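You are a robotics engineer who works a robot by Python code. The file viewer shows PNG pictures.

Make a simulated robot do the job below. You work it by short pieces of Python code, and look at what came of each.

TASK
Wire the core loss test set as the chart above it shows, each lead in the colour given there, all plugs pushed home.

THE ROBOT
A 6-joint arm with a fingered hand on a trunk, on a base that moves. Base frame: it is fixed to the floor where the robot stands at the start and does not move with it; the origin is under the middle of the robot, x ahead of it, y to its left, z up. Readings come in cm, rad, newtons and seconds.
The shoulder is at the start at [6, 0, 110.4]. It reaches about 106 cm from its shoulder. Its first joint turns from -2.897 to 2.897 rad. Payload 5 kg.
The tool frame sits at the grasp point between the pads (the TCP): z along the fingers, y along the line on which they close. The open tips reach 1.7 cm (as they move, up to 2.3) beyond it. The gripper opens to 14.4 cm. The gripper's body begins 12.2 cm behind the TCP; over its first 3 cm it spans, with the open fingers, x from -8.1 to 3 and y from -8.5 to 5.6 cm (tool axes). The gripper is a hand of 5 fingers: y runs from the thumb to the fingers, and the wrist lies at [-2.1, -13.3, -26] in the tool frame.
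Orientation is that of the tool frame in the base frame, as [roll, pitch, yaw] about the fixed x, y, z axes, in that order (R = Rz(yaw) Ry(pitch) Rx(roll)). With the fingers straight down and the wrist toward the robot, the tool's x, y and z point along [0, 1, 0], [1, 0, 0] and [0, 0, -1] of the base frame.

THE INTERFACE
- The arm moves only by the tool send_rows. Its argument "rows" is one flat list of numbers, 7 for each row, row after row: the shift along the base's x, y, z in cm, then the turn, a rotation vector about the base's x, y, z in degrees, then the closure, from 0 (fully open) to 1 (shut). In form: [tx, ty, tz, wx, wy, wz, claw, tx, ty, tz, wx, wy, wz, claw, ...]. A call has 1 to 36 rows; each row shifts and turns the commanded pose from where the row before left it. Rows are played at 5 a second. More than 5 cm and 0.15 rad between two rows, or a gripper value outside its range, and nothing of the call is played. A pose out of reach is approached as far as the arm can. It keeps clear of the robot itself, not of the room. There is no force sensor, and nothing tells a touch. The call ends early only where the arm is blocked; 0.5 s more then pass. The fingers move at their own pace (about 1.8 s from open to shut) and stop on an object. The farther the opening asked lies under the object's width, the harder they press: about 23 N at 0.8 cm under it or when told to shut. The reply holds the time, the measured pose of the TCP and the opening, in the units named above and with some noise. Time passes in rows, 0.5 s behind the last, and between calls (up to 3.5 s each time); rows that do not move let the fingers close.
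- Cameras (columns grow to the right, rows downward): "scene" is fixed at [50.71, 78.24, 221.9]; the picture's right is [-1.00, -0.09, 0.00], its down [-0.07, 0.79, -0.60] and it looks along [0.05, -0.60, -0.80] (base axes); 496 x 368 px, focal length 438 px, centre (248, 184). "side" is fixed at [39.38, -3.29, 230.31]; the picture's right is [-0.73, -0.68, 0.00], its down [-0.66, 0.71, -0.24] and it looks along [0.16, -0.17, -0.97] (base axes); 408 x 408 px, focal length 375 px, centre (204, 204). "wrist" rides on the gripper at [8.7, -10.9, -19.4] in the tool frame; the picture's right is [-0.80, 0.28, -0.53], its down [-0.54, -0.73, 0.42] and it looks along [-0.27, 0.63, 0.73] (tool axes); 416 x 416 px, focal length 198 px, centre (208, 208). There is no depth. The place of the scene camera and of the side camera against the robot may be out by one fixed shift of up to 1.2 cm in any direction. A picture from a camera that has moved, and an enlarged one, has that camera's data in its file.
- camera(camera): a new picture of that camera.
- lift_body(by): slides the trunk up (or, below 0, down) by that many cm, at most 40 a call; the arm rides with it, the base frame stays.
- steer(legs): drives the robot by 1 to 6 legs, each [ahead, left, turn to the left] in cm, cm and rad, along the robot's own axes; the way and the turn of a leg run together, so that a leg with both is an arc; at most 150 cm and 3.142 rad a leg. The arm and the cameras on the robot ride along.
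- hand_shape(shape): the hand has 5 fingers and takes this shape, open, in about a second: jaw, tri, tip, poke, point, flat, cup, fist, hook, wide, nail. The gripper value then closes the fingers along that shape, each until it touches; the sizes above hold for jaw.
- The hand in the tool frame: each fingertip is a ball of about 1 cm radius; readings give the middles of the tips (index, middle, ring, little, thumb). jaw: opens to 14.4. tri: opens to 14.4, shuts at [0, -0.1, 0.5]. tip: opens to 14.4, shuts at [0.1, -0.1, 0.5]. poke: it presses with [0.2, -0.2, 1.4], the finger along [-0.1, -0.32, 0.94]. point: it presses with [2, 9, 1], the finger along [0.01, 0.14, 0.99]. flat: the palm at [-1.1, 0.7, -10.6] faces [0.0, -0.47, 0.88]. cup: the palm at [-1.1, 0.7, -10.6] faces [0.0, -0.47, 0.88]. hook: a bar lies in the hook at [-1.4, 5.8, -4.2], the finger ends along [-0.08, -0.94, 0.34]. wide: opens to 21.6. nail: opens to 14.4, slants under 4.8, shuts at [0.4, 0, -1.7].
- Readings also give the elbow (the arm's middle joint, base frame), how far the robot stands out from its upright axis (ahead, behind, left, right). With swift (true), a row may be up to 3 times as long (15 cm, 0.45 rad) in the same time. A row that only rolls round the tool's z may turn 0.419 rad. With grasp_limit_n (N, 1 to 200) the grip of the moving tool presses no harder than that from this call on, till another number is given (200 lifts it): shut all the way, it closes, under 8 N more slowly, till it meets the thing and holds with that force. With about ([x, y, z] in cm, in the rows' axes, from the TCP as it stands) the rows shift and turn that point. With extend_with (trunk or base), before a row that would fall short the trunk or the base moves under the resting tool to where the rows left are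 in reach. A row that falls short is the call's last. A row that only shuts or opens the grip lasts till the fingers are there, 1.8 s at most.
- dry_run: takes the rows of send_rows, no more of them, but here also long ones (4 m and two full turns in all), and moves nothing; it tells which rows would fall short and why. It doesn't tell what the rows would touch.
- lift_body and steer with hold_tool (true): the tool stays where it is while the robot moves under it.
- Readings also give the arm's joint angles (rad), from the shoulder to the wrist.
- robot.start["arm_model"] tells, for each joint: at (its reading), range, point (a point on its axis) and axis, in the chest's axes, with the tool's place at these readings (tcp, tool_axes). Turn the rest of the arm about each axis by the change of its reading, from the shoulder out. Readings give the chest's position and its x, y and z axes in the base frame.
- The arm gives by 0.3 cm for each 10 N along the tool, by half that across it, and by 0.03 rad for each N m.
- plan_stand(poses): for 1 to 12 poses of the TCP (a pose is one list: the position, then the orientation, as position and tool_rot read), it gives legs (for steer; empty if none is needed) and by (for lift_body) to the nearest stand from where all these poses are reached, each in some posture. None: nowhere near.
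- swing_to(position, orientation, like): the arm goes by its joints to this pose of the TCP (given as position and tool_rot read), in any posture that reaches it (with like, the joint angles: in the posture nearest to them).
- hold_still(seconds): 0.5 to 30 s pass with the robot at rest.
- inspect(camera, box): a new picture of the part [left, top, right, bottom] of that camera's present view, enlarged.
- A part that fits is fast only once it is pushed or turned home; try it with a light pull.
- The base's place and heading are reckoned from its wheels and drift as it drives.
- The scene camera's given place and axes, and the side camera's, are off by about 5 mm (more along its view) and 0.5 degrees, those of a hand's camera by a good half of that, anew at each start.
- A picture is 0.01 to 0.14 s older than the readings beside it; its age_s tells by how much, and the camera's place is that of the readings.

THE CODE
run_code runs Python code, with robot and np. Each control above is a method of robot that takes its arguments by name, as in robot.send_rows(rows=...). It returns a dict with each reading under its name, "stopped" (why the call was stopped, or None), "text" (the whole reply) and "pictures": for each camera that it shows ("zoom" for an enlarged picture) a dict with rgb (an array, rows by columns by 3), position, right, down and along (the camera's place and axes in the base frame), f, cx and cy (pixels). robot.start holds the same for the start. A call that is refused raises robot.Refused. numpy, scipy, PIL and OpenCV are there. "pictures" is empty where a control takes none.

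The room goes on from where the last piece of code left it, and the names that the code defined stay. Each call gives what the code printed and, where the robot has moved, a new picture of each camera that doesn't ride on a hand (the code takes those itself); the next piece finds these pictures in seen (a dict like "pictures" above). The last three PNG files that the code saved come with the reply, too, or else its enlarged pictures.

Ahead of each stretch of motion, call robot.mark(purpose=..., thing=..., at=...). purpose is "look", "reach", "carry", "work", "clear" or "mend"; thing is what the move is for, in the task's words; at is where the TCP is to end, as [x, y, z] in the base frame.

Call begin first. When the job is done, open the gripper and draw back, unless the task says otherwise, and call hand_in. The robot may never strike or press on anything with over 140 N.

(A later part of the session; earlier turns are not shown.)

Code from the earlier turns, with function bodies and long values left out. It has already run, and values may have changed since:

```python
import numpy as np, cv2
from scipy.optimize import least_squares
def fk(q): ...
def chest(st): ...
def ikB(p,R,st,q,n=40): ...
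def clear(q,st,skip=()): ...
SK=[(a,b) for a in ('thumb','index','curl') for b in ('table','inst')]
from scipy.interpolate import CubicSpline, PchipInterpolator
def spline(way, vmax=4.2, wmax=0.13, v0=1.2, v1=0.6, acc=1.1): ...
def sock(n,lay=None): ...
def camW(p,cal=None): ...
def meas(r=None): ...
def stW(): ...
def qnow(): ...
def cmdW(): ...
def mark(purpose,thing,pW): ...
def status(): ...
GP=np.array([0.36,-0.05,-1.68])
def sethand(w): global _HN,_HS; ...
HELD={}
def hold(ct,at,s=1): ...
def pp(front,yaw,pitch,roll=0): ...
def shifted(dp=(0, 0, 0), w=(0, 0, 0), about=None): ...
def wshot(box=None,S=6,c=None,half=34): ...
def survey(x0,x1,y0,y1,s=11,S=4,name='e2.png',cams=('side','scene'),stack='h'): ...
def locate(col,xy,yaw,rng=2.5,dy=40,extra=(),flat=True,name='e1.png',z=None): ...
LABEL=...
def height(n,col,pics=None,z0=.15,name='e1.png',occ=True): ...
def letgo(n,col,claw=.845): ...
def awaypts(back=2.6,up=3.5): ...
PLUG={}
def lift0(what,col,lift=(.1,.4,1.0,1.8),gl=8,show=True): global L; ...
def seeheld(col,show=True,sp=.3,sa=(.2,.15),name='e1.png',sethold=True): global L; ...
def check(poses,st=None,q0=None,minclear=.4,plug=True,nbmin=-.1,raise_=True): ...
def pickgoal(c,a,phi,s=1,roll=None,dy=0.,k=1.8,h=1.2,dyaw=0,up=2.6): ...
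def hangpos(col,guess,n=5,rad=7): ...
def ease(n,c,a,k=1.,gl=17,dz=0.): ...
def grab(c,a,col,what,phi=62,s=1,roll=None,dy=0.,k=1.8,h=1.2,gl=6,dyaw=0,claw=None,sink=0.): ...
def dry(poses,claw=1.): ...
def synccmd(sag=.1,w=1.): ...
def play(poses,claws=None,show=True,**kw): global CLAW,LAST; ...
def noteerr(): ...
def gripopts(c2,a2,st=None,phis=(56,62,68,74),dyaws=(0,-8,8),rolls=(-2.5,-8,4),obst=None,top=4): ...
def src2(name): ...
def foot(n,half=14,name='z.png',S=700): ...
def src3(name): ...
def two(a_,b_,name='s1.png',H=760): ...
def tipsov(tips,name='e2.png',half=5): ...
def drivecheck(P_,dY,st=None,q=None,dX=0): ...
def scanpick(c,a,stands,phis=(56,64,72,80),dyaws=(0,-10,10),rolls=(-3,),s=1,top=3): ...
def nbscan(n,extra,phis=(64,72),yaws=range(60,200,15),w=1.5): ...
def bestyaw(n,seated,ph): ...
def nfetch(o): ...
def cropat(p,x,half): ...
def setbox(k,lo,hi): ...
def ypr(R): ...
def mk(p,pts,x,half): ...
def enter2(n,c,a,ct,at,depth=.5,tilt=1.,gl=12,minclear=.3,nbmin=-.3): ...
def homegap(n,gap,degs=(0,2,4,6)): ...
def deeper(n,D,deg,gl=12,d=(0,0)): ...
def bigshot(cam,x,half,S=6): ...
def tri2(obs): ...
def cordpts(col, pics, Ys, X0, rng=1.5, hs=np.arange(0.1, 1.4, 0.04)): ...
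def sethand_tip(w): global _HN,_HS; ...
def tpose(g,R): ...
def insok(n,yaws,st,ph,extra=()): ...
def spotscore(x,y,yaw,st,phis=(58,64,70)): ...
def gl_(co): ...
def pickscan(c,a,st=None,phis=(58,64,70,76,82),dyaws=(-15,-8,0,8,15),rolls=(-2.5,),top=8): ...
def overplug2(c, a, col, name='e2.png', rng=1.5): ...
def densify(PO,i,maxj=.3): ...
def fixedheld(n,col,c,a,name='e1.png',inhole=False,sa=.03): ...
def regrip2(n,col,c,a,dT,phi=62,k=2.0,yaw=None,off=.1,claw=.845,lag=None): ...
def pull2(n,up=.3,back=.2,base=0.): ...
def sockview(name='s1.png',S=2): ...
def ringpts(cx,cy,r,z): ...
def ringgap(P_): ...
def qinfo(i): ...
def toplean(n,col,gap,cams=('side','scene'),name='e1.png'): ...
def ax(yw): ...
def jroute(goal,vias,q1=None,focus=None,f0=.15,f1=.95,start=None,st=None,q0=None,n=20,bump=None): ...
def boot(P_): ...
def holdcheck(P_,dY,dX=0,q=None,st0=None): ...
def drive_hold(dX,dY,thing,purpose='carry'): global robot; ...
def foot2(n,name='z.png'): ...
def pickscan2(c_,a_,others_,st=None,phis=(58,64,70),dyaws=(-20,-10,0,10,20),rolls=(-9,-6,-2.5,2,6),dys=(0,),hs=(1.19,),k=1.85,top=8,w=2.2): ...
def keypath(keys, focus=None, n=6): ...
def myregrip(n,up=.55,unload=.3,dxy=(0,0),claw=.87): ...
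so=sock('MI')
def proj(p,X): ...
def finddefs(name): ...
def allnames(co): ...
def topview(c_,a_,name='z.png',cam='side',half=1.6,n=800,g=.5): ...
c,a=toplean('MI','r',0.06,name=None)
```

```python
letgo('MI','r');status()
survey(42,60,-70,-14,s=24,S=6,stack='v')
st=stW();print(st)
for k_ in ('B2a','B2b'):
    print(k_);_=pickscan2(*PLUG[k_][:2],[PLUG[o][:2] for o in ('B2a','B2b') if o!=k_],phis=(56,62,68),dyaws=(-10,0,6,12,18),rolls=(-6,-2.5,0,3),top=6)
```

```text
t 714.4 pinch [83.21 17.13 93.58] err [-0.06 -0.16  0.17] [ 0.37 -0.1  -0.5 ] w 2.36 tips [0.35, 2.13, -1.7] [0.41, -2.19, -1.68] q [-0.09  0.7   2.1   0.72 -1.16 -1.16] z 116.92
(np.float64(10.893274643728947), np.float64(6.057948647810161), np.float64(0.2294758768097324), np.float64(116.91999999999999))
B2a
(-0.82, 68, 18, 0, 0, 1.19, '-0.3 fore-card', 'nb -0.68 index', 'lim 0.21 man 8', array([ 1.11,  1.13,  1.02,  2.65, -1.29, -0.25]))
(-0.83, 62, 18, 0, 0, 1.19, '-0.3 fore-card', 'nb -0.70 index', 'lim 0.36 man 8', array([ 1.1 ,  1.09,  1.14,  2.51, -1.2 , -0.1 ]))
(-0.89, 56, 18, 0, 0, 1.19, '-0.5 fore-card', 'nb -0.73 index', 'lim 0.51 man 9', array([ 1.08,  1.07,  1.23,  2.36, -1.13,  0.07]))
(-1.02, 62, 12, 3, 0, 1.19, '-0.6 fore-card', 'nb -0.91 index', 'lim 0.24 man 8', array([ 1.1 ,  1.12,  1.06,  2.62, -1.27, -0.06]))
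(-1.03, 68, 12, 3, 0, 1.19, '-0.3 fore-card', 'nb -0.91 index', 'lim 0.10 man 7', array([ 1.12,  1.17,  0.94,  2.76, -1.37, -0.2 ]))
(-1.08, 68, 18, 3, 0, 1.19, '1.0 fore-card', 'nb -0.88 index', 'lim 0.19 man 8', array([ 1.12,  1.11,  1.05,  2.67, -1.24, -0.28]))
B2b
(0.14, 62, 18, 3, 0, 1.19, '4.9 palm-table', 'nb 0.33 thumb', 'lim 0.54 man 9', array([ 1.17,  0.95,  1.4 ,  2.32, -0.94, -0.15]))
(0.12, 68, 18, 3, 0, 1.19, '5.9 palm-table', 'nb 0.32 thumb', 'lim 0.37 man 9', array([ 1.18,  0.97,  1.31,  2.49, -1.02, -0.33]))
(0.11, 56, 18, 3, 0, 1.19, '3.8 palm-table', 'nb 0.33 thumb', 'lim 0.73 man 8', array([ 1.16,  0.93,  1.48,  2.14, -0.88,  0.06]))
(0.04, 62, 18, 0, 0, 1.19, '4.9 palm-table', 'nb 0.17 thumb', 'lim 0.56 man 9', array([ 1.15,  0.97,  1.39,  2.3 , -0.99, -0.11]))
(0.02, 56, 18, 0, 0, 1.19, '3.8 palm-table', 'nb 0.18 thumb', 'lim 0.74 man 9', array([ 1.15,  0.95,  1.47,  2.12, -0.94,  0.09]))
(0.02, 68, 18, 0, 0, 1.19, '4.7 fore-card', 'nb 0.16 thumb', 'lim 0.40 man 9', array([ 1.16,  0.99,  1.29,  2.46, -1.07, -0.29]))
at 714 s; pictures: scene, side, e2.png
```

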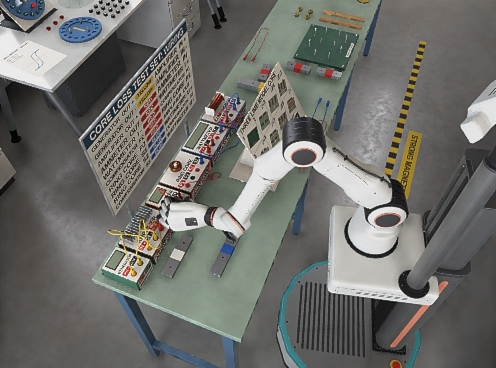

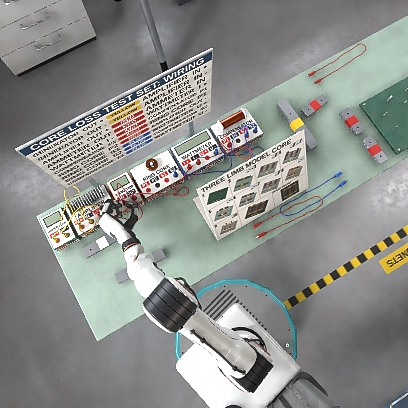

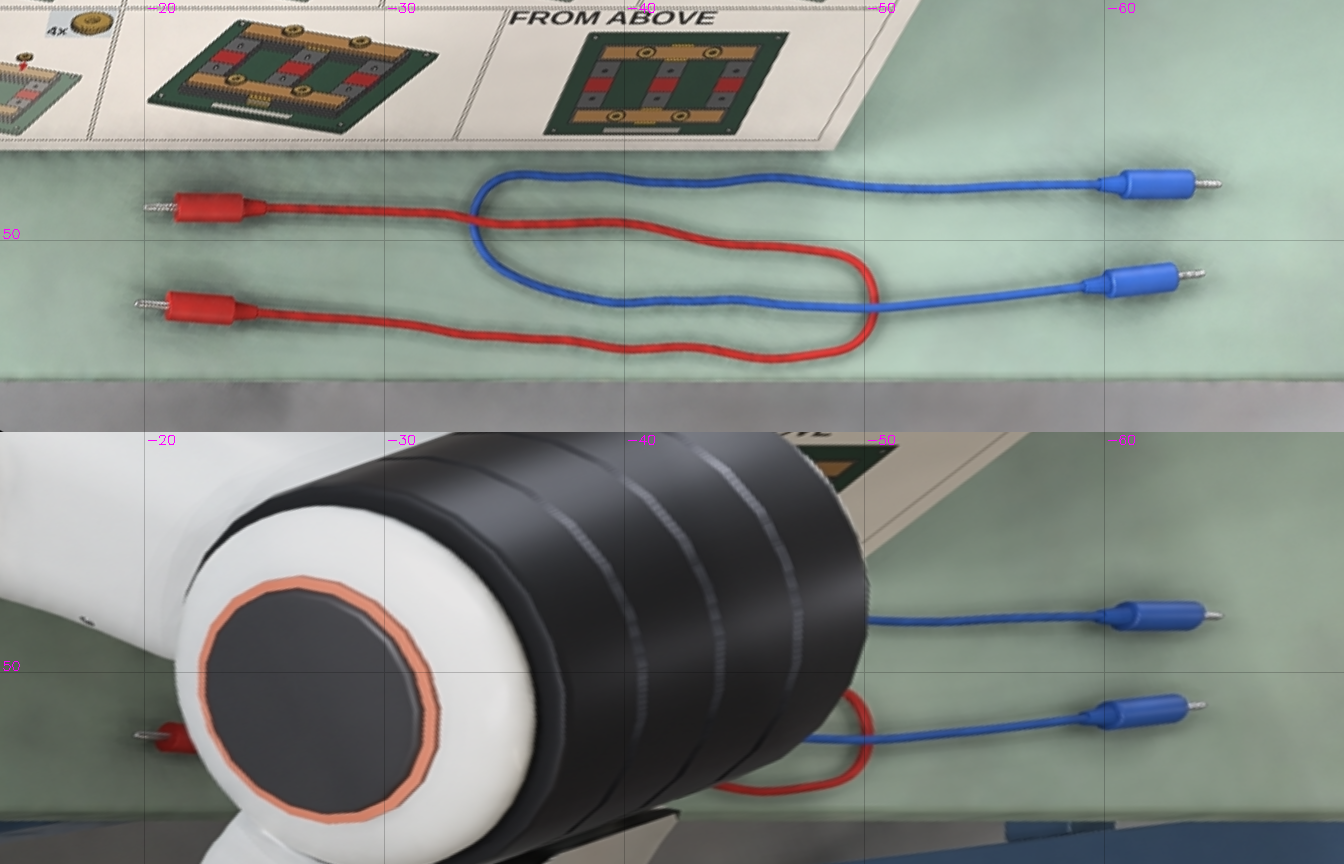

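```python
cB,aB=locate('b',(48.45,-62.8),-84)
oth=[PLUG['B2a'][:2]]
o_=pickscan2(cB,aB,oth,phis=(64,),dyaws=(10,14,18,21),rolls=(0,2,4),dys=(0,),hs=(1.19,),top=0)
for o in sorted(o_,key=lambda z:z[1:4]):print(o[1:4],o[6:])
sethand(.5);q0=qnow()
for xyz in [(49,-30,112),(49,0,120),(50,15,128),(52,27,142),(60,19,128)]:
    print(xyz)
    for yw in (80,100,120,140):
        row=[]
        for pt in (60,75,90):
            q,ok=ikB(*pp(xyz,yw,pt),st,np.array([0,0,2,1.0,-1.3,-1.]),80)
            row.append('%d: %s'%(pt,np.round(q,1)) if ok else '%d: --'%pt)
        print('  ',yw,' | '.join(row))
```

```text
plug c [ 48.45 -62.8   86.68] yaw -83.8 pitch 0.4 n [75, 67] inl 141 tip sd [0.01 0.02 0.03] ang sd [0.25 0.48]
(64, 10, 0) ('2.9 fore-card', 'nb -0.15 thumb', 'lim 0.36 man 9', array([ 1.14,  1.03,  1.25,  2.5 , -1.17, -0.11]))
(64, 10, 2) ('3.7 fore-card', 'nb -0.02 thumb', 'lim 0.36 man 9', array([ 1.15,  1.02,  1.26,  2.51, -1.13, -0.13]))
(64, 10, 4) ('4.5 fore-card', 'nb 0.11 thumb', 'lim 0.35 man 9', array([ 1.16,  1.  ,  1.28,  2.52, -1.09, -0.15]))
(64, 14, 0) ('3.9 fore-card', 'nb -0.01 thumb', 'lim 0.44 man 9', array([ 1.15,  1.  ,  1.31,  2.43, -1.09, -0.15]))
(64, 14, 2) ('4.7 fore-card', 'nb 0.11 thumb', 'lim 0.42 man 9', array([ 1.16,  0.99,  1.32,  2.44, -1.05, -0.17]))
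(64, 14, 4) ('5.1 palm-table', 'nb 0.23 thumb', 'lim 0.41 man 9', array([ 1.17,  0.97,  1.33,  2.45, -1.02, -0.19]))
(64, 18, 0) ('4.9 fore-card', 'nb 0.17 thumb', 'lim 0.51 man 9', array([ 1.16,  0.97,  1.36,  2.35, -1.01, -0.18]))
(64, 18, 2) ('5.2 palm-table', 'nb 0.28 thumb', 'lim 0.49 man 9', array([ 1.17,  0.96,  1.37,  2.37, -0.98, -0.2 ]))
(64, 18, 4) ('5.2 palm-table', 'nb 0.39 thumb', 'lim 0.47 man 9', array([ 1.18,  0.95,  1.38,  2.39, -0.94, -0.23]))
(64, 21, 0) ('5.3 palm-table', 'nb 0.33 thumb', 'lim 0.56 man 9', array([ 1.16,  0.95,  1.4 ,  2.3 , -0.96, -0.2 ]))
(64, 21, 2) ('5.3 palm-table', 'nb 0.42 thumb', 'lim 0.55 man 8', array([ 1.18,  0.94,  1.41,  2.32, -0.92, -0.23]))
(64, 21, 4) ('5.3 palm-table', 'nb 0.50 thumb', 'lim 0.52 man 8', array([ 1.19,  0.93,  1.41,  2.34, -0.89, -0.26]))
(49, -30, 112)
   80 60: [ 1.  -0.3  2.4 -0.7  0.1 -0.3] | 75: [ 0.9 -0.3  2.5  1.2 -0.4 -2. ] | 90: [ 0.7 -0.2  2.6  1.1 -0.9 -1.7]
   100 60: [ 1.2 -0.3  2.4  1.1  0.5 -2.5] | 75: [ 1.2 -0.4  2.6 -0.9 -0.3 -0.3] | 90: [ 1.1 -0.3  2.7 -0.1 -0.7 -1. ]
   120 60: [ 1.4 -0.2  2.3 -1.7 -0.9  0.7] | 75: [ 1.4 -0.2  2.5 -1.3 -0.9  0.1] | 90: [ 1.4 -0.2  2.6 -0.9 -1.  -0.4]
   140 60: [ 1.5  0.   2.1 -1.7 -1.3  0.6] | 75: [ 1.5 -0.   2.3 -1.5 -1.3  0.2] | 90: [ 1.6 -0.   2.4 -1.2 -1.5 -0.2]
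(49, 0, 120)
   80 60: [-0.1 -0.6  2.4  2.6 -1.4 -2.1] | 75: [-0.3 -0.5  2.5  2.5 -1.6 -1.9] | 90: [-0.4 -0.3  2.5  2.5 -1.9 -1.7]
   100 60: [ 0.  -0.8  2.5  2.6 -1.  -2.7] | 75: [-0.3 -0.8  2.6  2.3 -1.3 -2.3] | 90: [-0.5 -0.7  2.7  2.2 -1.6 -2. ]
   120 60: [ 0.4 -1.   2.6  3.3 -0.7 -3.8] | 75: [ 0.  -1.1  2.7  2.5 -0.7 -3.1] | 90: [-0.3 -1.1  2.9  2.  -1.1 -2.6]
   140 60: [ 0.8 -0.9  2.6  0.5  1.  -2.3] | 75: [ 0.7 -1.1  2.7  0.6  0.8 -2.4] | 90: [ 0.6 -1.4  2.9  0.8  0.6 -2.5]
(50, 15, 128)
   80 60: [-0.6 -0.4  2.1  2.9 -1.9 -1.7] | 75: [-0.7 -0.2  2.   2.8 -2.1 -1.6] | 90: [-0.7 -0.1  2.   2.9 -2.3 -1.5]
   100 60: [-0.6 -0.6  2.2  2.7 -1.6 -2.1] | 75: [-0.7 -0.4  2.2  2.6 -1.8 -2. ] | 90: [-0.8 -0.3  2.3  2.6 -2.  -1.8]
   120 60: [-0.5 -0.7  2.3  2.7 -1.2 -2.6] | 75: [-0.7 -0.7  2.4  2.4 -1.5 -2.3] | 90: [-0.9 -0.6  2.5  2.3 -1.7 -2.2]
   140 60: [-0.2 -0.9  2.4  3.1 -0.9 -3.5] | 75: [-0.5 -1.   2.5  2.5 -1.  -3. ] | 90: [-0.8 -1.   2.6  2.2 -1.2 -2.6]
(52, 27, 142)
   80 60: [-0.7 -0.   1.4  3.1 -2.5 -1.6] | 75: [-0.8  0.1  1.4  3.2 -2.7 -1.5] | 90: [-0.8  0.2  1.4  3.3 -3.  -1.3]
   100 60: [-0.8 -0.2  1.6  2.9 -2.  -2. ] | 75: [-0.9 -0.1  1.6  2.8 -2.2 -2. ] | 90: [-0.9 -0.   1.7  2.7 -2.3 -1.9]
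   120 60: [-0.7 -0.4  1.7  2.8 -1.7 -2.4] | 75: [-0.9 -0.3  1.8  2.6 -1.8 -2.3] | 90: [-1.  -0.3  1.9  2.4 -1.9 -2.3]
   140 60: [-0.6 -0.5  1.8  2.9 -1.3 -3. ] | 75: [-0.8 -0.5  2.   2.6 -1.4 -2.8] | 90: [-1.  -0.5  2.1  2.3 -1.5 -2.6]
(60, 19, 128)
   80 60: [-0.5 -0.1  1.8  2.8 -1.8 -1.8] | 75: [-0.5  0.1  1.8  2.7 -2.  -1.8] | 90: [-0.6  0.2  1.8  2.7 -2.2 -1.7]
   100 60: [-0.5 -0.3  2.   2.6 -1.4 -2.2] | 75: [-0.6 -0.2  2.   2.5 -1.6 -2.1] | 90: [-0.7 -0.1  2.   2.4 -1.8 -2. ]
   120 60: [-0.4 -0.4  2.1  2.6 -1.  -2.7] | 75: [-0.5 -0.4  2.2  2.3 -1.2 -2.4] | 90: [-0.7 -0.3  2.3  2.1 -1.4 -2.2]
   140 60: [-0.2 -0.5  2.2  3.  -0.7 -3.5] | 75: [-0.4 -0.6  2.3  2.3 -0.7 -3. ] | 90: [-0.5 -0.6  2.5  1.9 -0.9 -2.5]
at 714 s; pictures: e1.png
```

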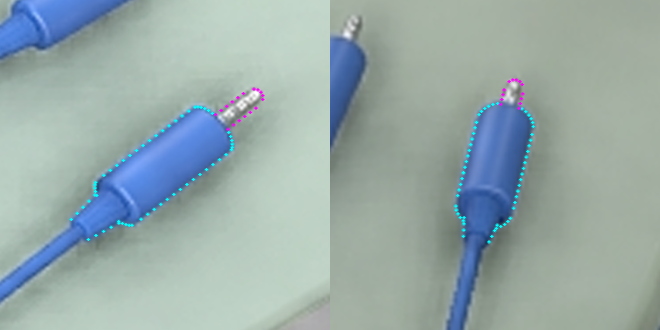

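```python
def wpath(keys,focus=None,q0=None,st=None,n=5,start=None,goal=None):
    # keys: (focus xyz,(q4,q5,q6)); the first three joints are solved for the place
    focus=GP if focus is None else focus;st=st or stW();cc,Cc=chest(st);p0_,R0_=start or cmdW()
    q=ikB(p0_,R0_,st,qnow() if q0 is None else q0)[0];K_=[np.r_[p0_+R0_@focus,q[3:]]]
    for k in keys:K_.append(np.r_[k[0],q[3:] if k[1] is None else k[1]])
    if goal is not None:
        qg=ikB(*goal[0],st,np.array(goal[1],float),80)[0];K_.append(np.r_[goal[0][0]+goal[0][1]@focus,qg[3:]])
    K_=np.array(K_,float);s=np.r_[0,np.cumsum(np.linalg.norm(np.diff(K_[:,:3],axis=0),axis=1)+1e-3)];cv=PchipInterpolator(s,K_);out=[]
    ss=np.concatenate([np.linspace(s[j],s[j+1],n+1)[1:] for j in range(len(s)-1)]);x=q[:3]
    for v in cv(ss):
        def f(x):
            p,Rm=fk(np.r_[x,v[3:]])[:2];return cc+Cc@(p+Rm@focus)-v[:3]
        r=least_squares(f,x);x=r.x
        if r.cost>.01:raise RuntimeError('out of reach at %s'%v)
        p,Rm=fk(np.r_[x,v[3:]])[:2];out.append((cc+Cc@p,Cc@Rm))
    if goal is not None:out[-1]=goal[0]
    return out
def showp(PO,i,k=3,focus=None):
    focus=GP if focus is None else focus
    for P_,q in list(zip(PO,i['qs']))[::k]:
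        cl=clear(q,stW(),SK);print(np.round(P_[0]+P_[1]@focus,0),ypr(P_[1]),np.round(q,2),'%.1f %s-%s'%cl)
sethand(2.2)
goal=pickgoal(cB,aB,64,1,2,0,1.9,1.19,18,up=2.8)[0];gg=goal[0]+goal[1]@GP
aw=awaypts(1.8,4.8)
way=wpath([(aw[0],(.72,-1.15,-1.16)),(aw[1],(.74,-1.1,-1.17)),([70,10,107],(1.3,-1.0,-1.0)),([54,-12,106],(2.0,-1.15,-.6)),([47,-42,101],(2.3,-1.1,-.3)),(gg+[-.3,3,4.5],(2.36,-1.02,-.2))],goal=(goal,[1.17,.9,1.37,2.37,-1,-.2]))
PO=spline([cmdW()]+way,v1=.5);i=check(PO,plug=False,raise_=False);showp(PO,i);dry(PO,.845)
```

```text
n 36 lim -0.06 man 8.9 jump 0.11 clear 2.8 cam-bl@0 seated 0.5 plug 9.0
[82. 18. 95.] (140, 89, -1) [-0.11  0.66  2.13  0.72 -1.15 -1.16] 2.8 cam-bl
[ 78.  17. 103.] (131, 78, -9) [-0.15  0.38  2.28  0.9  -1.05 -1.13] 11.3 index-fins
[ 73.  12. 106.] (113, 62, -19) [-0.16  0.16  2.41  1.18 -1.01 -1.04] 16.1 thumb-card
[ 67.   7. 107.] (91, 48, -23) [-0.13 -0.    2.52  1.45 -1.01 -0.93] 10.9 curl-card
[ 61.   0. 107.] (68, 37, -25) [-0.06 -0.11  2.61  1.69 -1.07 -0.8 ] 4.6 index-card
[ 57.  -7. 106.] (43, 29, -25) [ 0.07 -0.16  2.63  1.89 -1.13 -0.68] 5.5 index-card
[ 53. -14. 106.] (20, 22, -22) [ 0.26 -0.13  2.58  2.03 -1.15 -0.58] 9.2 index-card
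[ 51. -22. 105.] (357, 16, -19) [ 0.49 -0.02  2.46  2.13 -1.14 -0.48] 9.3 cam-card
[ 48. -31. 103.] (335, 10, -14) [ 0.73  0.14  2.28  2.22 -1.13 -0.39] 8.8 cam-card
[ 47. -42. 101.] (314, 3, -9) [ 0.95  0.38  2.01  2.3  -1.1  -0.3 ] 9.0 cam-card
[ 48. -54.  97.] (301, -5, -3) [ 1.09  0.65  1.68  2.34 -1.04 -0.21] 6.5 thumb-card
[ 48. -60.  92.] (295, -7, 1) [ 1.16  0.85  1.45  2.38 -1.01 -0.22] 7.3 thumb-card
would fall short: row 12, 13, 14 (row 12: joint 3 at its end (1 is at the shoulder); short by 1.2 cm and 0.035 rad; another posture of the arm reaches the last pose; with extend_with the robot looks for a place from which the rows are in reach)
fingertips at the last pose, as now bent (base frame): [[25.6, -71.9, 90.0], [27.7, -68.0, 94.0], [28.0, -65.4, 94.0], [28.0, -63.5, 94.2], [29.9, -71.4, 9
at 714 s; pictures: scene, side
```

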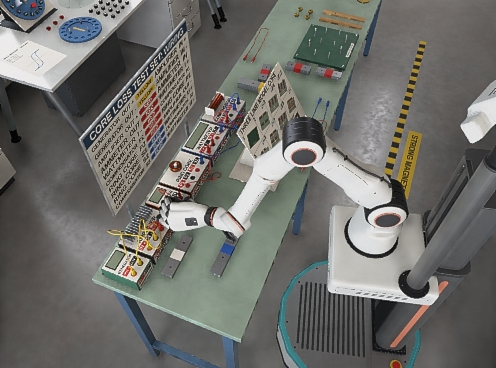

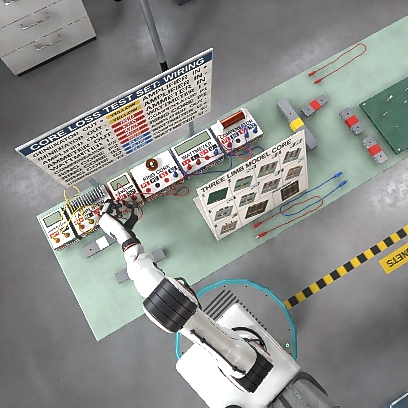

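```python
way=wpath([(aw[0],(.72,-1.15,-1.16)),(aw[1],(.76,-1.1,-1.17)),([73,10,110],(1.5,-.9,-1.1)),([58,-10,115],(2.3,-1.15,-.7)),([47.5,-42,104],(2.38,-1.15,-.3)),(gg+[-.3,3,4.5],(2.37,-1.02,-.2))],goal=(goal,[1.17,.9,1.37,2.37,-1,-.2]))
PO=spline([cmdW()]+way,v1=.5);i=check(PO,plug=False,raise_=False);showp(PO,i,4);dry(PO,.845)
THG='blue lead for RING CORE S1 to WATTMETER U +'
if i['lim']>.1 and i['clear'][0]>2.5 and min(q[1] for q in i['qs'])>-.33:
    mark('reach',THG,goal[0])
    play(PO,.845)
    _=height('MI','r',name='e3.png')
    c,a=overplug2(cB,aB,'b')
```

```text
n 38 lim 0.14 man 8.6 jump 0.11 clear 2.7 cam-bl@0 seated 0.5 plug 9.0
[82. 18. 95.] (140, 89, -1) [-0.11  0.66  2.13  0.72 -1.15 -1.16] 2.7 cam-bl
[ 79.  16. 105.] (124, 72, -13) [-0.16  0.34  2.24  1.03 -0.99 -1.15] 12.7 index-fins
[ 74.  11. 109.] (98, 51, -22) [-0.14  0.11  2.3   1.42 -0.9  -1.11] 15.3 curl-card
[ 68.   5. 112.] (68, 32, -25) [-0.07 -0.08  2.38  1.79 -0.95 -1.02] 9.2 curl-card
[ 63.  -2. 114.] (37, 17, -22) [ 0.04 -0.23  2.41  2.12 -1.07 -0.86] 4.3 index-card
[ 57. -12. 115.] (7, 6, -16) [ 0.26 -0.3   2.42  2.31 -1.15 -0.67] 10.4 thumb-card
[ 51. -25. 112.] (338, 2, -11) [ 0.61 -0.12  2.33  2.36 -1.15 -0.48] 12.1 thumb-card
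[ 48. -40. 105.] (314, 2, -8) [ 0.9   0.26  2.05  2.38 -1.15 -0.32] 10.6 thumb-card
[ 48. -54.  98.] (299, -6, -2) [ 1.09  0.65  1.66  2.37 -1.06 -0.21] 6.7 thumb-card
[ 48. -61.  91.] (295, -7, 2) [ 1.16  0.89  1.41  2.4  -1.   -0.23] 7.4 thumb-card
every row is in reach
fingertips at the last pose, as now bent (base frame): [[25.6, -71.9, 90.1], [27.7, -68.0, 94.1], [28.0, -65.4, 94.1], [28.0, -63.5, 94.3], [29.9, -71.4, 90.3]]
t 723.6 pinch [ 48.16 -61.24  89.83] err [-0.09 -0.33 -0.24] [ 0.12 -0.21 -0.34] w 2.28 tips [0.36, 2.2, -1.54] [0.41, -2.19, -1.68] q [ 1.17  0.91  1.38  2.41 -1.   -0.25] z 116.81
MI gap -0.08 sd 0.05 lean [0.63 0.15] n [20, 26]
plug c [ 47.68 -62.37  86.68] yaw -84.5 pitch 0.2 n [60] inl 51 tip sd [0.02 0.01 0.03] ang sd [0.3  0.51]
offset [-0.77  0.43 -0.  ] dyaw -0.7
at 724 s; pictures: scene, side, e3.png, e2.png
```

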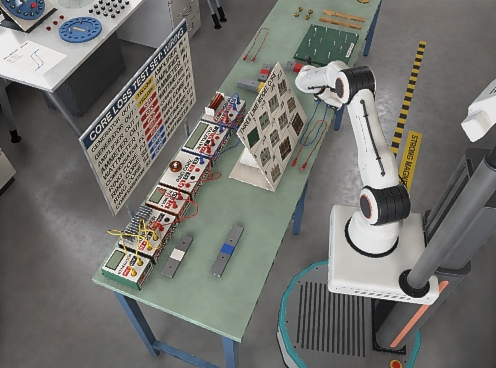

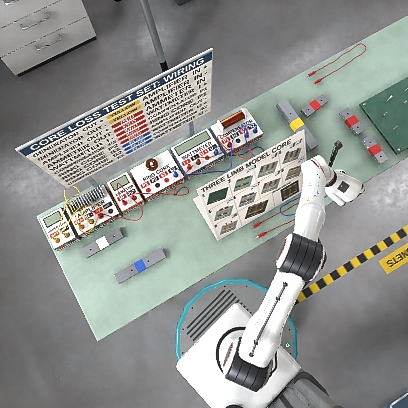

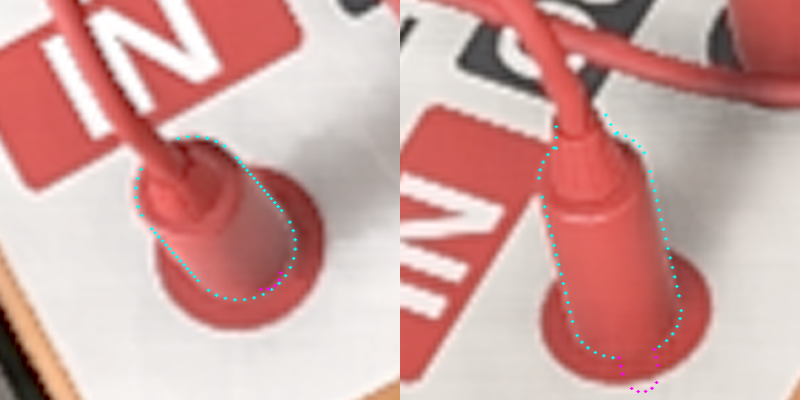

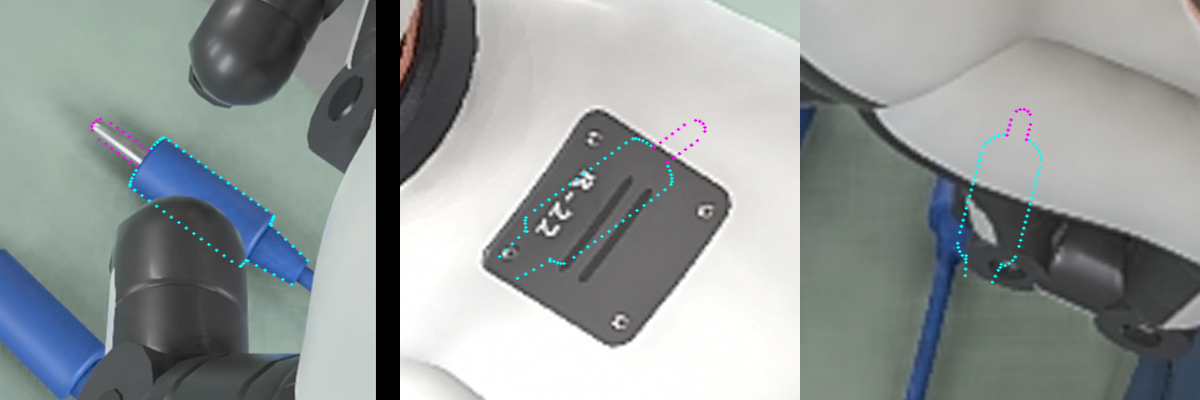

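```python
def zcorr(c_,typ=.12):
    e=meas()[0][2]-cmdW()[0][2];dz=typ-e;pc,Rc=cmdW();cam=pc+Rc@np.array([8.7,-10.9,-19.4]);d=cam-c_;print('z shift %.2f'%dz);return c_+d*dz/d[2]
c2=zcorr(c);print(c2)
w_=grab(c2,a,'b',THG,phi=64,s=1,roll=2,dy=0,k=1.9,h=1.19,gl=6,dyaw=18,claw=.845)
lift0(THG,'b')
```

```text
z shift 0.36
[ 47.83 -62.27  87.05]
clear (np.float64(5.7), 'palm', 'table', 2) lim 0.47
t 725.9 pinch [ 47.43 -60.66  87.59] err [-0.21 -0.27 -0.05] [ 0.21 -0.29 -0.06] w 0.49 tips [0.51, 1.16, -1.58] [0.22, -1.49, -1.77] q [ 1.17  0.94  1.4   2.37 -0.98 -0.2 ] z 116.81
t 727.1 pinch [ 47.44 -60.59  89.6 ] err [-0.2  -0.2   0.16] [ 0.16 -0.31 -0.06] w 0.5 tips [0.51, 1.16, -1.58] [0.22, -1.49, -1.77] q [ 1.17  0.9   1.41  2.4  -0.99 -0.22] z 116.81
plug c [ 48.43 -62.28  88.56] yaw -69.9 pitch 1.8 n [61, 4, 0] inl 63 tip sd [0.08 0.11 0.21] ang sd [0.57 1.14]
in hand: front [ 1.79 -0.01  0.01] phi 62.3 side 3.4 grip at -2.05 offset [-0.39 -0.08  0.75]
at 727 s; pictures: scene, side, e1.png
```

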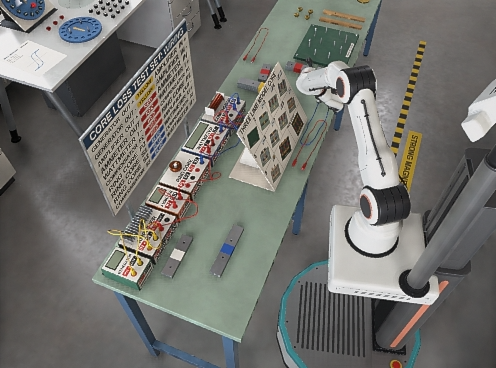

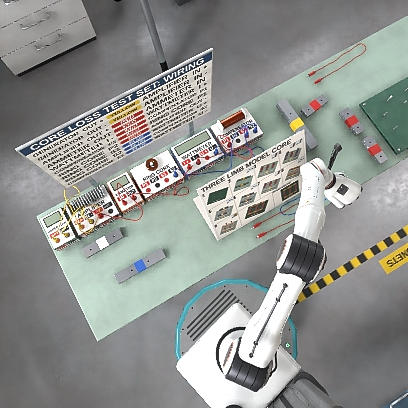

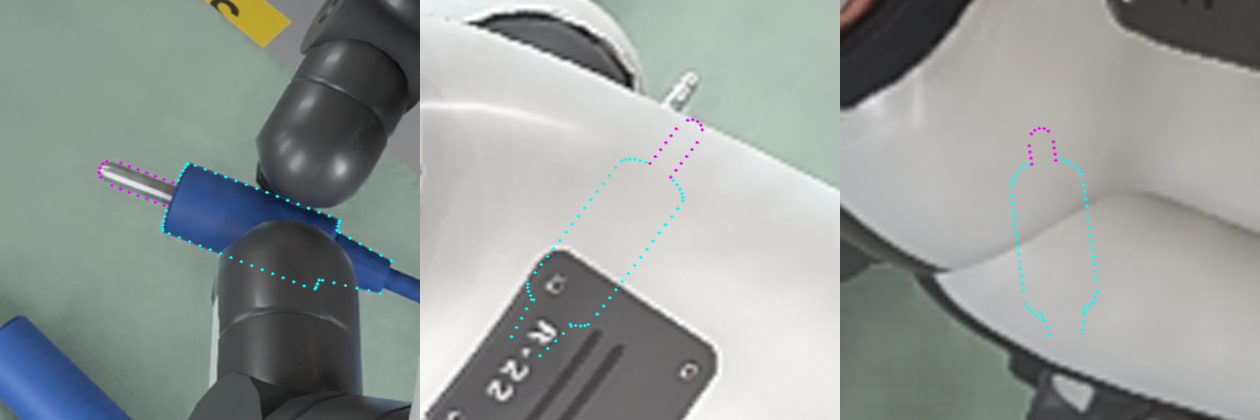

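```python
hold(np.array([1.9,-.25,-.2]),np.array([np.sin(np.radians(65)),0,np.cos(np.radians(65))]))
sethand(.5)
ks=[([47.8,-58,95],(2.42,-1.1,-.25)),([48.3,-47,104],(2.5,-1.35,-.3)),([49,-28,111],(2.55,-1.65,-.45)),([49,-5,116],(2.6,-1.95,-.7)),([49.5,12,123],(2.6,-2.1,-1.1)),([51,23,135],(2.62,-2.2,-1.6)),([52,27,146],(2.65,-2.25,-1.9))]
way=wpath(ks)
PO=spline([cmdW()]+way,vmax=3,v0=.6,v1=.5,acc=.6);i=check(PO,raise_=False);showp(PO,i,3);dry(PO)
```

```text
n 42 lim 0.08 man 9.1 jump 0.11 clear 7.3 fore-card@0 seated 29.3 plug 2.9
[ 48. -60.  90.] (294, -1, 1) [ 1.16  0.88  1.42  2.4  -1.01 -0.21] 7.3 fore-card
[ 48. -57.  96.] (296, 1, -3) [ 1.11  0.76  1.51  2.43 -1.12 -0.25] 7.9 thumb-card
[ 48. -51. 102.] (301, 6, -9) [ 1.02  0.59  1.66  2.48 -1.27 -0.28] 8.1 cam-card
[ 48. -43. 106.] (309, 12, -15) [ 0.89  0.43  1.81  2.51 -1.42 -0.32] 8.6 cam-card
[ 49. -35. 109.] (322, 20, -21) [ 0.72  0.28  1.98  2.54 -1.55 -0.39] 8.5 cam-card
[ 49. -26. 112.] (339, 28, -26) [ 0.52  0.14  2.13  2.55 -1.68 -0.47] 8.0 cam-card
[ 49. -17. 113.] (0, 37, -29) [ 0.26  0.01  2.28  2.58 -1.8  -0.55] 9.8 cam-card
[ 49.  -8. 115.] (25, 46, -30) [-0.06 -0.1   2.41  2.6  -1.91 -0.65] 17.1 palm-card
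[ 49.  -0. 118.] (50, 53, -29) [-0.37 -0.21  2.48  2.6  -2.   -0.79] 17.8 index-card
[ 49.   8. 121.] (73, 61, -25) [-0.65 -0.26  2.47  2.6  -2.07 -0.98] 22.9 index-card
[ 50.  15. 126.] (89, 70, -20) [-0.82 -0.23  2.34  2.6  -2.13 -1.23] 29.9 index-card
[ 51.  21. 132.] (96, 76, -14) [-0.89 -0.18  2.12  2.61 -2.18 -1.5 ] 33.9 upper-table
[ 51.  25. 139.] (100, 81, -9) [-0.92 -0.14  1.88  2.63 -2.22 -1.73] 33.9 upper-table
[ 52.  27. 144.] (101, 82, -8) [-0.92 -0.11  1.72  2.65 -2.24 -1.86] 33.9 upper-table
every row is in reach
fingertips at the last pose, as now bent (base frame): [[60.6, 10.2, 146.1], [59.1, 15.4, 150.2], [58.4, 15.4, 152.6], [58.1, 15.4, 154.4], [58.0, 10.7, 146.0]]
at 727 s; pictures: scene, side
```

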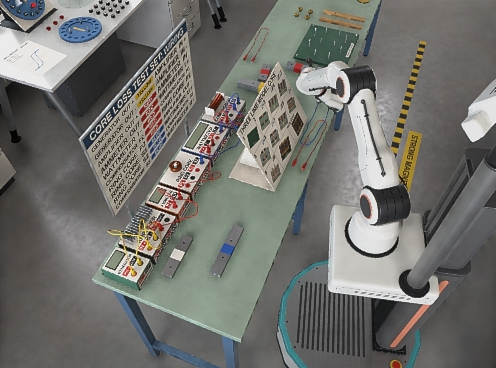

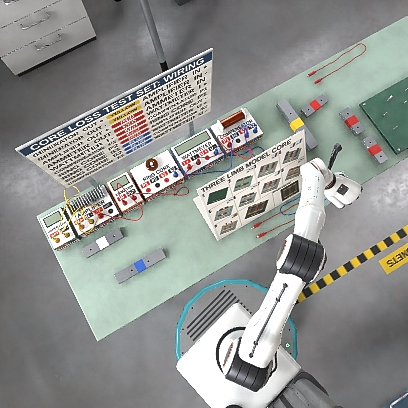

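```python
ks=[([48,-58,95],(2.42,-1.1,-.25)),([49.5,-47,104],(2.5,-1.35,-.3)),([52,-28,111],(2.55,-1.65,-.45)),([53.5,-5,116],(2.6,-1.92,-.7))]
way=wpath(ks)
PO=spline([cmdW()]+way,vmax=3,v0=.6,v1=.6,acc=.6);i=check(PO,minclear=3);dry(PO)
mark('carry',THG,PO[-1][0])
play(PO,1.0,grasp_limit_n=10)
survey(42,60,-70,-4,s=20,S=6,stack='v')
```

```text
n 26 lim 0.26 man 9.1 jump 0.08 clear 7.3 cam-card@4 seated 28.2 plug 2.9
every row is in reach
fingertips at the last pose, as now bent (base frame): [[50.9, -21.5, 116.6], [51.8, -16.7, 121.3], [50.2, -15.7, 122.9], [49.0, -15.1, 124.3], [50.4, -19.1, 115.6]]
t 733.3 pinch [ 53.43  -5.28 116.11] err [-0.07 -0.27  0.1 ] [ 0.07 -0.22 -0.38] w 0.32 tips [0.44, 1.1, -1.6] [0.29, -1.5, -1.69] q [-0.1  -0.02  2.29  2.59 -1.91 -0.71] z 116.85
at 733 s; pictures: scene, side, e2.png
```

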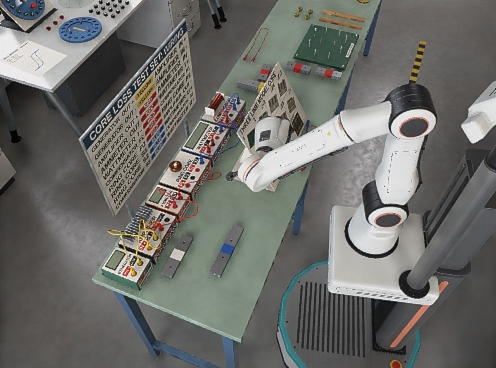

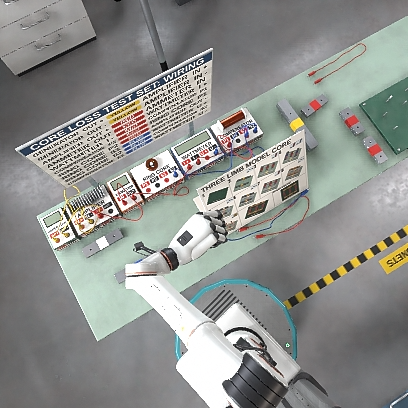

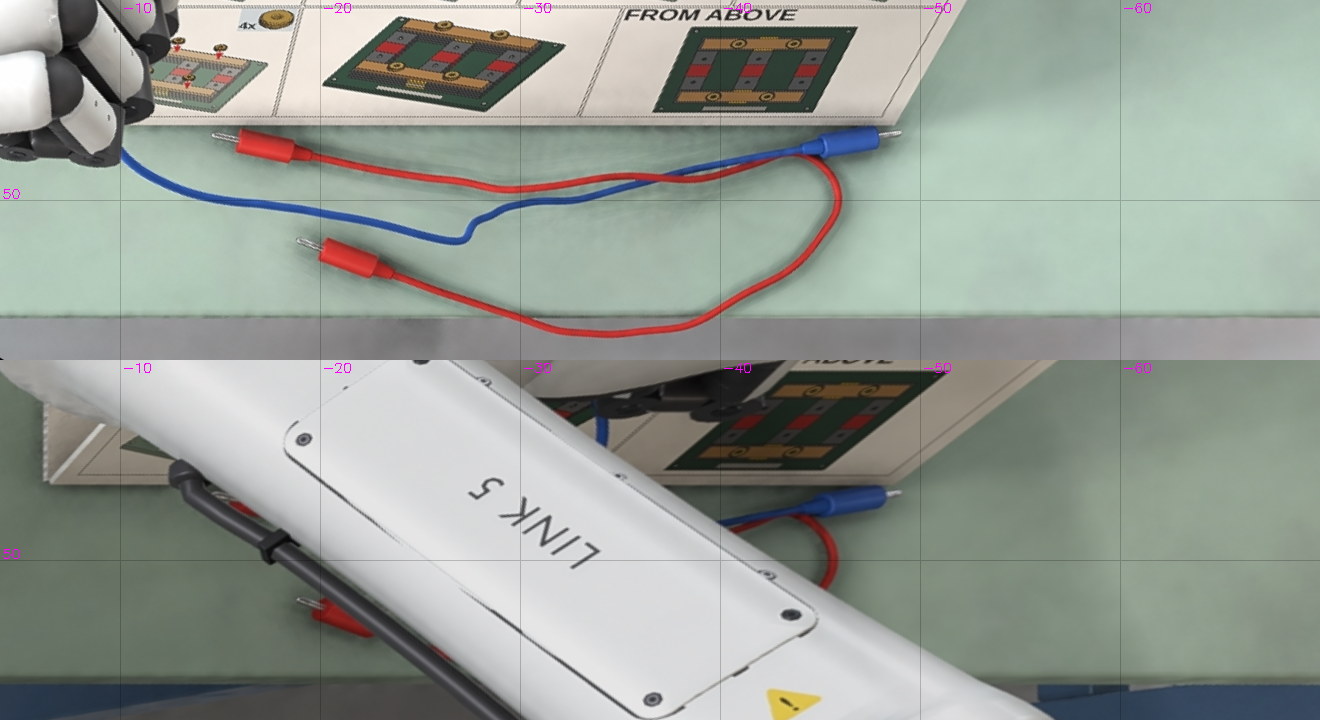

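```python
ks=[([54.5,-14,123],(2.58,-1.95,-.68)),([56,-28,134],(2.56,-2.0,-.66)),([56,-33,142],(2.55,-2.1,-.68)),([56,-31,149],(2.55,-2.2,-.72))]
way=wpath(ks)
PO=spline([cmdW()]+way,vmax=2.4,v0=.6,v1=.5,acc=.6);i=check(PO,minclear=3,raise_=False);showp(PO,i,3);dry(PO)
if i['lim']>.1 and i['clear'][0]>3 and min(q[1] for q in i['qs'])>-.33:
    mark('carry',THG,PO[-1][0])
    play(PO,1.0,grasp_limit_n=10)
    survey(40,60,-62,-4,s=20,S=6,stack='v')
```

```text
n 23 lim 0.27 man 10.3 jump 0.07 clear 13.8 index-card@0 seated 31.0 plug 12.3
[ 54.  -6. 117.] (28, 46, -30) [-0.09 -0.03  2.29  2.6  -1.92 -0.7 ] 13.8 index-card
[ 54. -10. 120.] (17, 40, -32) [ 0.04 -0.05  2.21  2.59 -1.94 -0.69] 15.5 thumb-card
[ 55. -16. 124.] (4, 34, -33) [ 0.19 -0.04  2.08  2.58 -1.96 -0.68] 16.4 thumb-card
[ 55. -22. 129.] (352, 28, -35) [ 0.33  0.01  1.93  2.57 -1.97 -0.67] 17.9 thumb-card
[ 56. -27. 133.] (341, 22, -35) [ 0.45  0.07  1.76  2.56 -1.99 -0.66] 20.9 thumb-card
[ 56. -32. 138.] (332, 17, -37) [ 0.53  0.14  1.57  2.55 -2.05 -0.67] 22.9 cam-chart
[ 56. -33. 145.] (327, 14, -39) [ 0.54  0.17  1.4   2.55 -2.14 -0.69] 25.4 cam-chart
[ 56. -31. 148.] (327, 13, -40) [ 0.51  0.16  1.34  2.55 -2.19 -0.72] 27.7 cam-chart
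every row is in reach
fingertips at the last pose, as now bent (base frame): [[44.0, -46.5, 149.9], [46.4, -41.2, 153.8], [45.3, -38.9, 154.0], [44.6, -37.1, 154.3], [45.5, -45.1, 148.2]]
t 738.4 pinch [ 55.84 -31.4  149.12] err [-0.15 -0.38  0.11] [ 0.56 -0.63 -0.5 ] w 0.26 tips [0.53, 1.14, -1.44] [0.29, -1.5, -1.69] q [ 0.52  0.16  1.32  2.56 -2.2  -0.73] z 116.7
at 745 s; pictures: scene, side, e2.png
```

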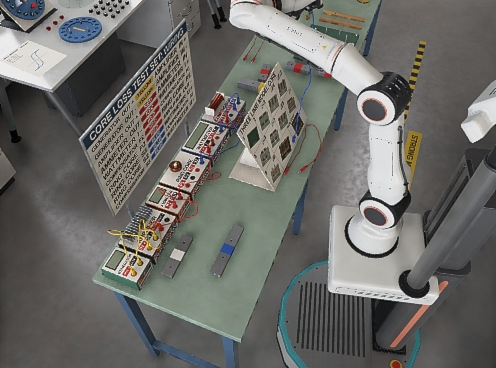

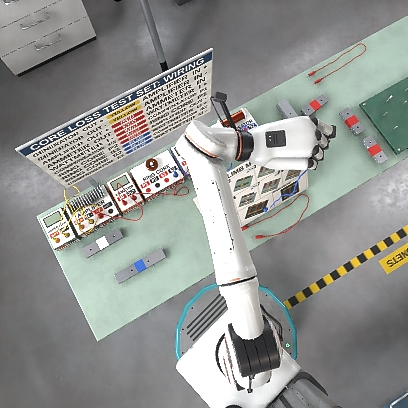

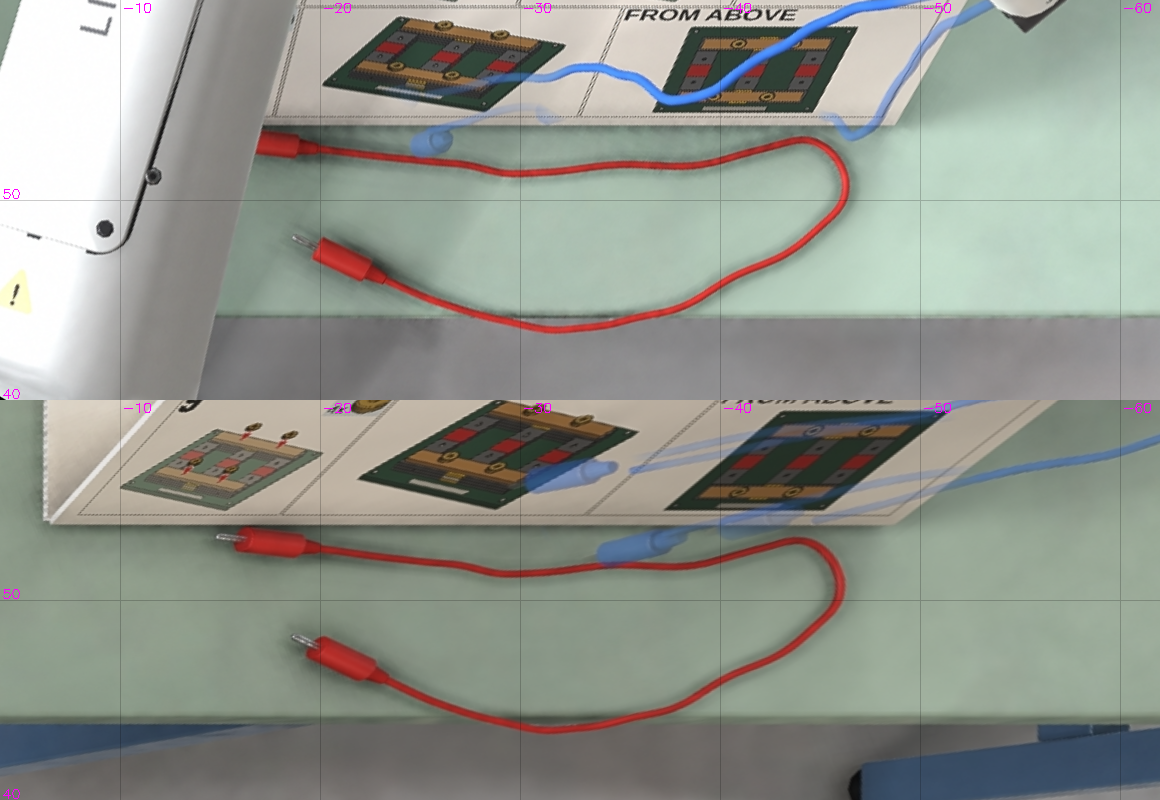

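```python
ks=[([55,-15,150],(2.58,-2.3,-.95)),([53,5,150],(2.62,-2.4,-1.35)),([50.5,22,148.5],(2.66,-2.35,-1.75)),([49,32,146.5],(2.68,-2.3,-2.0))]
way=wpath(ks,focus=HELD['ct'])
PO=spline([cmdW()]+way,vmax=2.6,v0=.4,v1=.3,acc=.4,wmax=.11);i=check(PO,minclear=3,raise_=False);showp(PO,i,4,HELD['ct']);print(ypr(PO[-1][1]));dry(PO)
THG='blue lead to '+LABEL['RS1']
```

```text
n 32 lim 0.18 man 9.2 jump 0.08 clear 28.2 cam-chart@0 seated 55.8 plug 36.8
[ 57. -32. 148.] (328, 13, -40) [ 0.49  0.15  1.34  2.55 -2.2  -0.73] 28.2 cam-chart
[ 56. -26. 149.] (339, 17, -41) [ 0.37  0.02  1.45  2.56 -2.24 -0.8 ] 30.1 cam-chart
[ 55. -15. 150.] (2, 26, -41) [ 0.11 -0.16  1.61  2.58 -2.3  -0.94] 33.8 upper-table
[ 54.  -5. 150.] (31, 38, -39) [-0.2  -0.27  1.71  2.6  -2.36 -1.14] 33.8 upper-table
[ 53.   6. 150.] (59, 51, -33) [-0.52 -0.32  1.74  2.62 -2.4  -1.37] 33.8 upper-table
[ 51.  16. 149.] (83, 63, -23) [-0.79 -0.29  1.71  2.65 -2.37 -1.6 ] 33.8 upper-table
[ 50.  25. 148.] (100, 76, -13) [-0.97 -0.19  1.64  2.67 -2.34 -1.82] 33.8 upper-table
[ 49.  30. 147.] (108, 84, -6) [-1.04 -0.09  1.57  2.68 -2.31 -1.95] 33.8 upper-table
(110, 86, -4)
every row is in reach
fingertips at the last pose, as now bent (base frame): [[59.4, 16.8, 148.5], [57.6, 22.3, 152.7], [57.1, 22.1, 155.3], [56.8, 22.2, 157.1], [56.8, 16.8, 148.6]]
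at 750 s; pictures: scene, side
```

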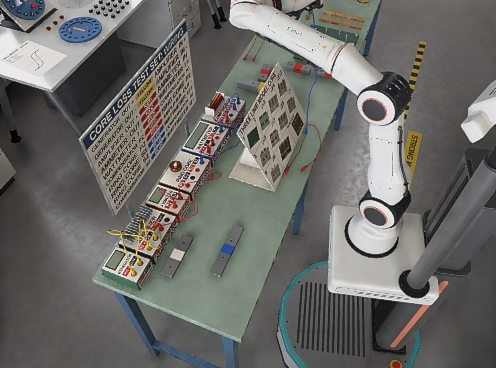

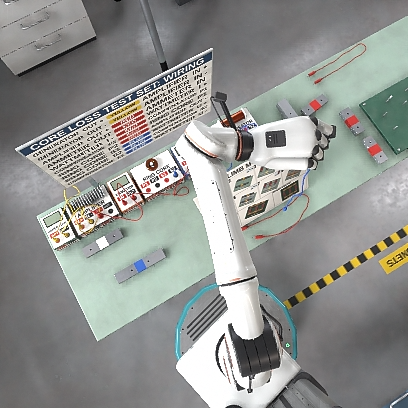

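```python
so=sock('RS1');Pe=PO[-1];qe=i['q'];POa=PO
insok('RS1',[120,125,130,135,140,145],stW(),68)
fr=Pe[0]+Pe[1]@HELD['ct']
def laykeys1(fr,td,zt):
    return [(fr,*ypr(Pe[1])[:2]),([td[0],td[1],zt+1],105,86),([td[0]+3,td[1]-2.5,zt-4.5],102,87),([60,22,126],102,88),([70.5,11.5,114],113,90),([79.5,2.6,103],128,90),([82.8,-.6,97.3],133,90),(so+[.2,.1,2.4],133,90)]
way=keypath(laykeys1(fr,(49,32),139))
PO=spline([Pe]+way,vmax=2.8,v0=.5,v1=.4,acc=.5,wmax=.11);i=check(PO,q0=qe,raise_=False);showp(PO,i,3,HELD['ct'])
```

```text
RS1 st 6 120: l0.49 m11 c1.3 index-ring nb2.7 | 125: l0.45 m11 c1.7 index-ring nb2.5 | 130: l0.42 m11 c2.1 index-ring nb2.4 | 135: l0.40 m11 c2.5 index-ring nb2.2 | 140: l0.39 m11 c2.8 index-ring nb1.9 | 145: l0.39 m10 c3.2 index-ring nb1.7
n 33 lim 0.05 man 7.8 jump 0.19 clear 3.2 index-ring@32 seated 2.8 plug 1.0
[ 49.  32. 146.] (110, 87, -3) [-1.05 -0.06  1.53  2.7  -2.29 -2.01] 33.8 upper-table
[ 49.  32. 142.] (107, 86, 0) [-1.01 -0.04  1.56  2.8  -2.28 -1.95] 33.8 upper-table
[ 51.  30. 135.] (102, 87, 0) [-0.93 -0.03  1.72  2.75 -2.17 -1.86] 33.8 upper-table
[ 56.  26. 130.] (102, 88, 0) [-0.8  -0.05  1.88  2.58 -1.92 -1.94] 33.4 index-chart
[ 61.  21. 125.] (102, 88, 0) [-0.64 -0.05  2.    2.41 -1.68 -1.99] 28.6 index-chart
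[ 65.  17. 120.] (106, 89, 0) [-0.49 -0.03  2.13  2.17 -1.4  -2.02] 24.4 index-chart
[ 70.  12. 115.] (112, 90, 0) [-0.32  0.01  2.24  1.84 -1.12 -1.97] 18.3 thumb-card
[ 74.   8. 110.] (119, 90, 0) [-0.13  0.09  2.3   1.38 -0.89 -1.79] 12.3 thumb-card
[ 79.   4. 104.] (126, 90, 0) [ 0.08  0.24  2.29  0.82 -0.79 -1.45] 8.4 thumb-card
[82.  0. 99.] (132, 90, 0) [ 0.22  0.4   2.23  0.44 -0.84 -1.19] 6.6 thumb-card
[83. -1. 96.] (133, 90, 0) [ 0.26  0.51  2.17  0.37 -0.91 -1.12] 4.3 index-ring
at 750 s; pictures: none, as the robot has not moved
```

```python
mark('carry',THG,POa[-1][0])
play(POa,1.0,grasp_limit_n=10)
fr=cmdW()[0]+cmdW()[1]@HELD['ct']
hp=hangpos('b',fr+[1,-3.5,-50.5]);print(hp,hp-fr)
seeheld('b')
```

```text
t 757.7 pinch [ 48.49  32.53 148.62] err [-0.33 -0.18  0.1 ] [ 0.41 -0.04 -0.65] w 0.23 tips [0.53, 1.14, -1.44] [0.29, -1.5, -1.69] q [-1.06 -0.07  1.55  2.69 -2.32 -1.98] z 116.79
scene 5 swing [0.   0.02 0.01]
side 5 swing [0.99 2.24 0.39]
[ 51.64  29.66 100.1 ] [  2.64  -2.34 -46.4 ]
plug c [ 48.33  32.21 146.35] yaw 66.5 pitch 84.1 n [47, 33, 0] inl 78 tip sd [0.04 0.06 0.19] ang sd [0.46 0.48]
in hand: front [ 2.1  -0.28 -0.53] phi 70.5 side -0.1 grip at -2.03 offset [-0.17 -0.23  0.48]
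at 765 s; pictures: scene, side, e1.png
```

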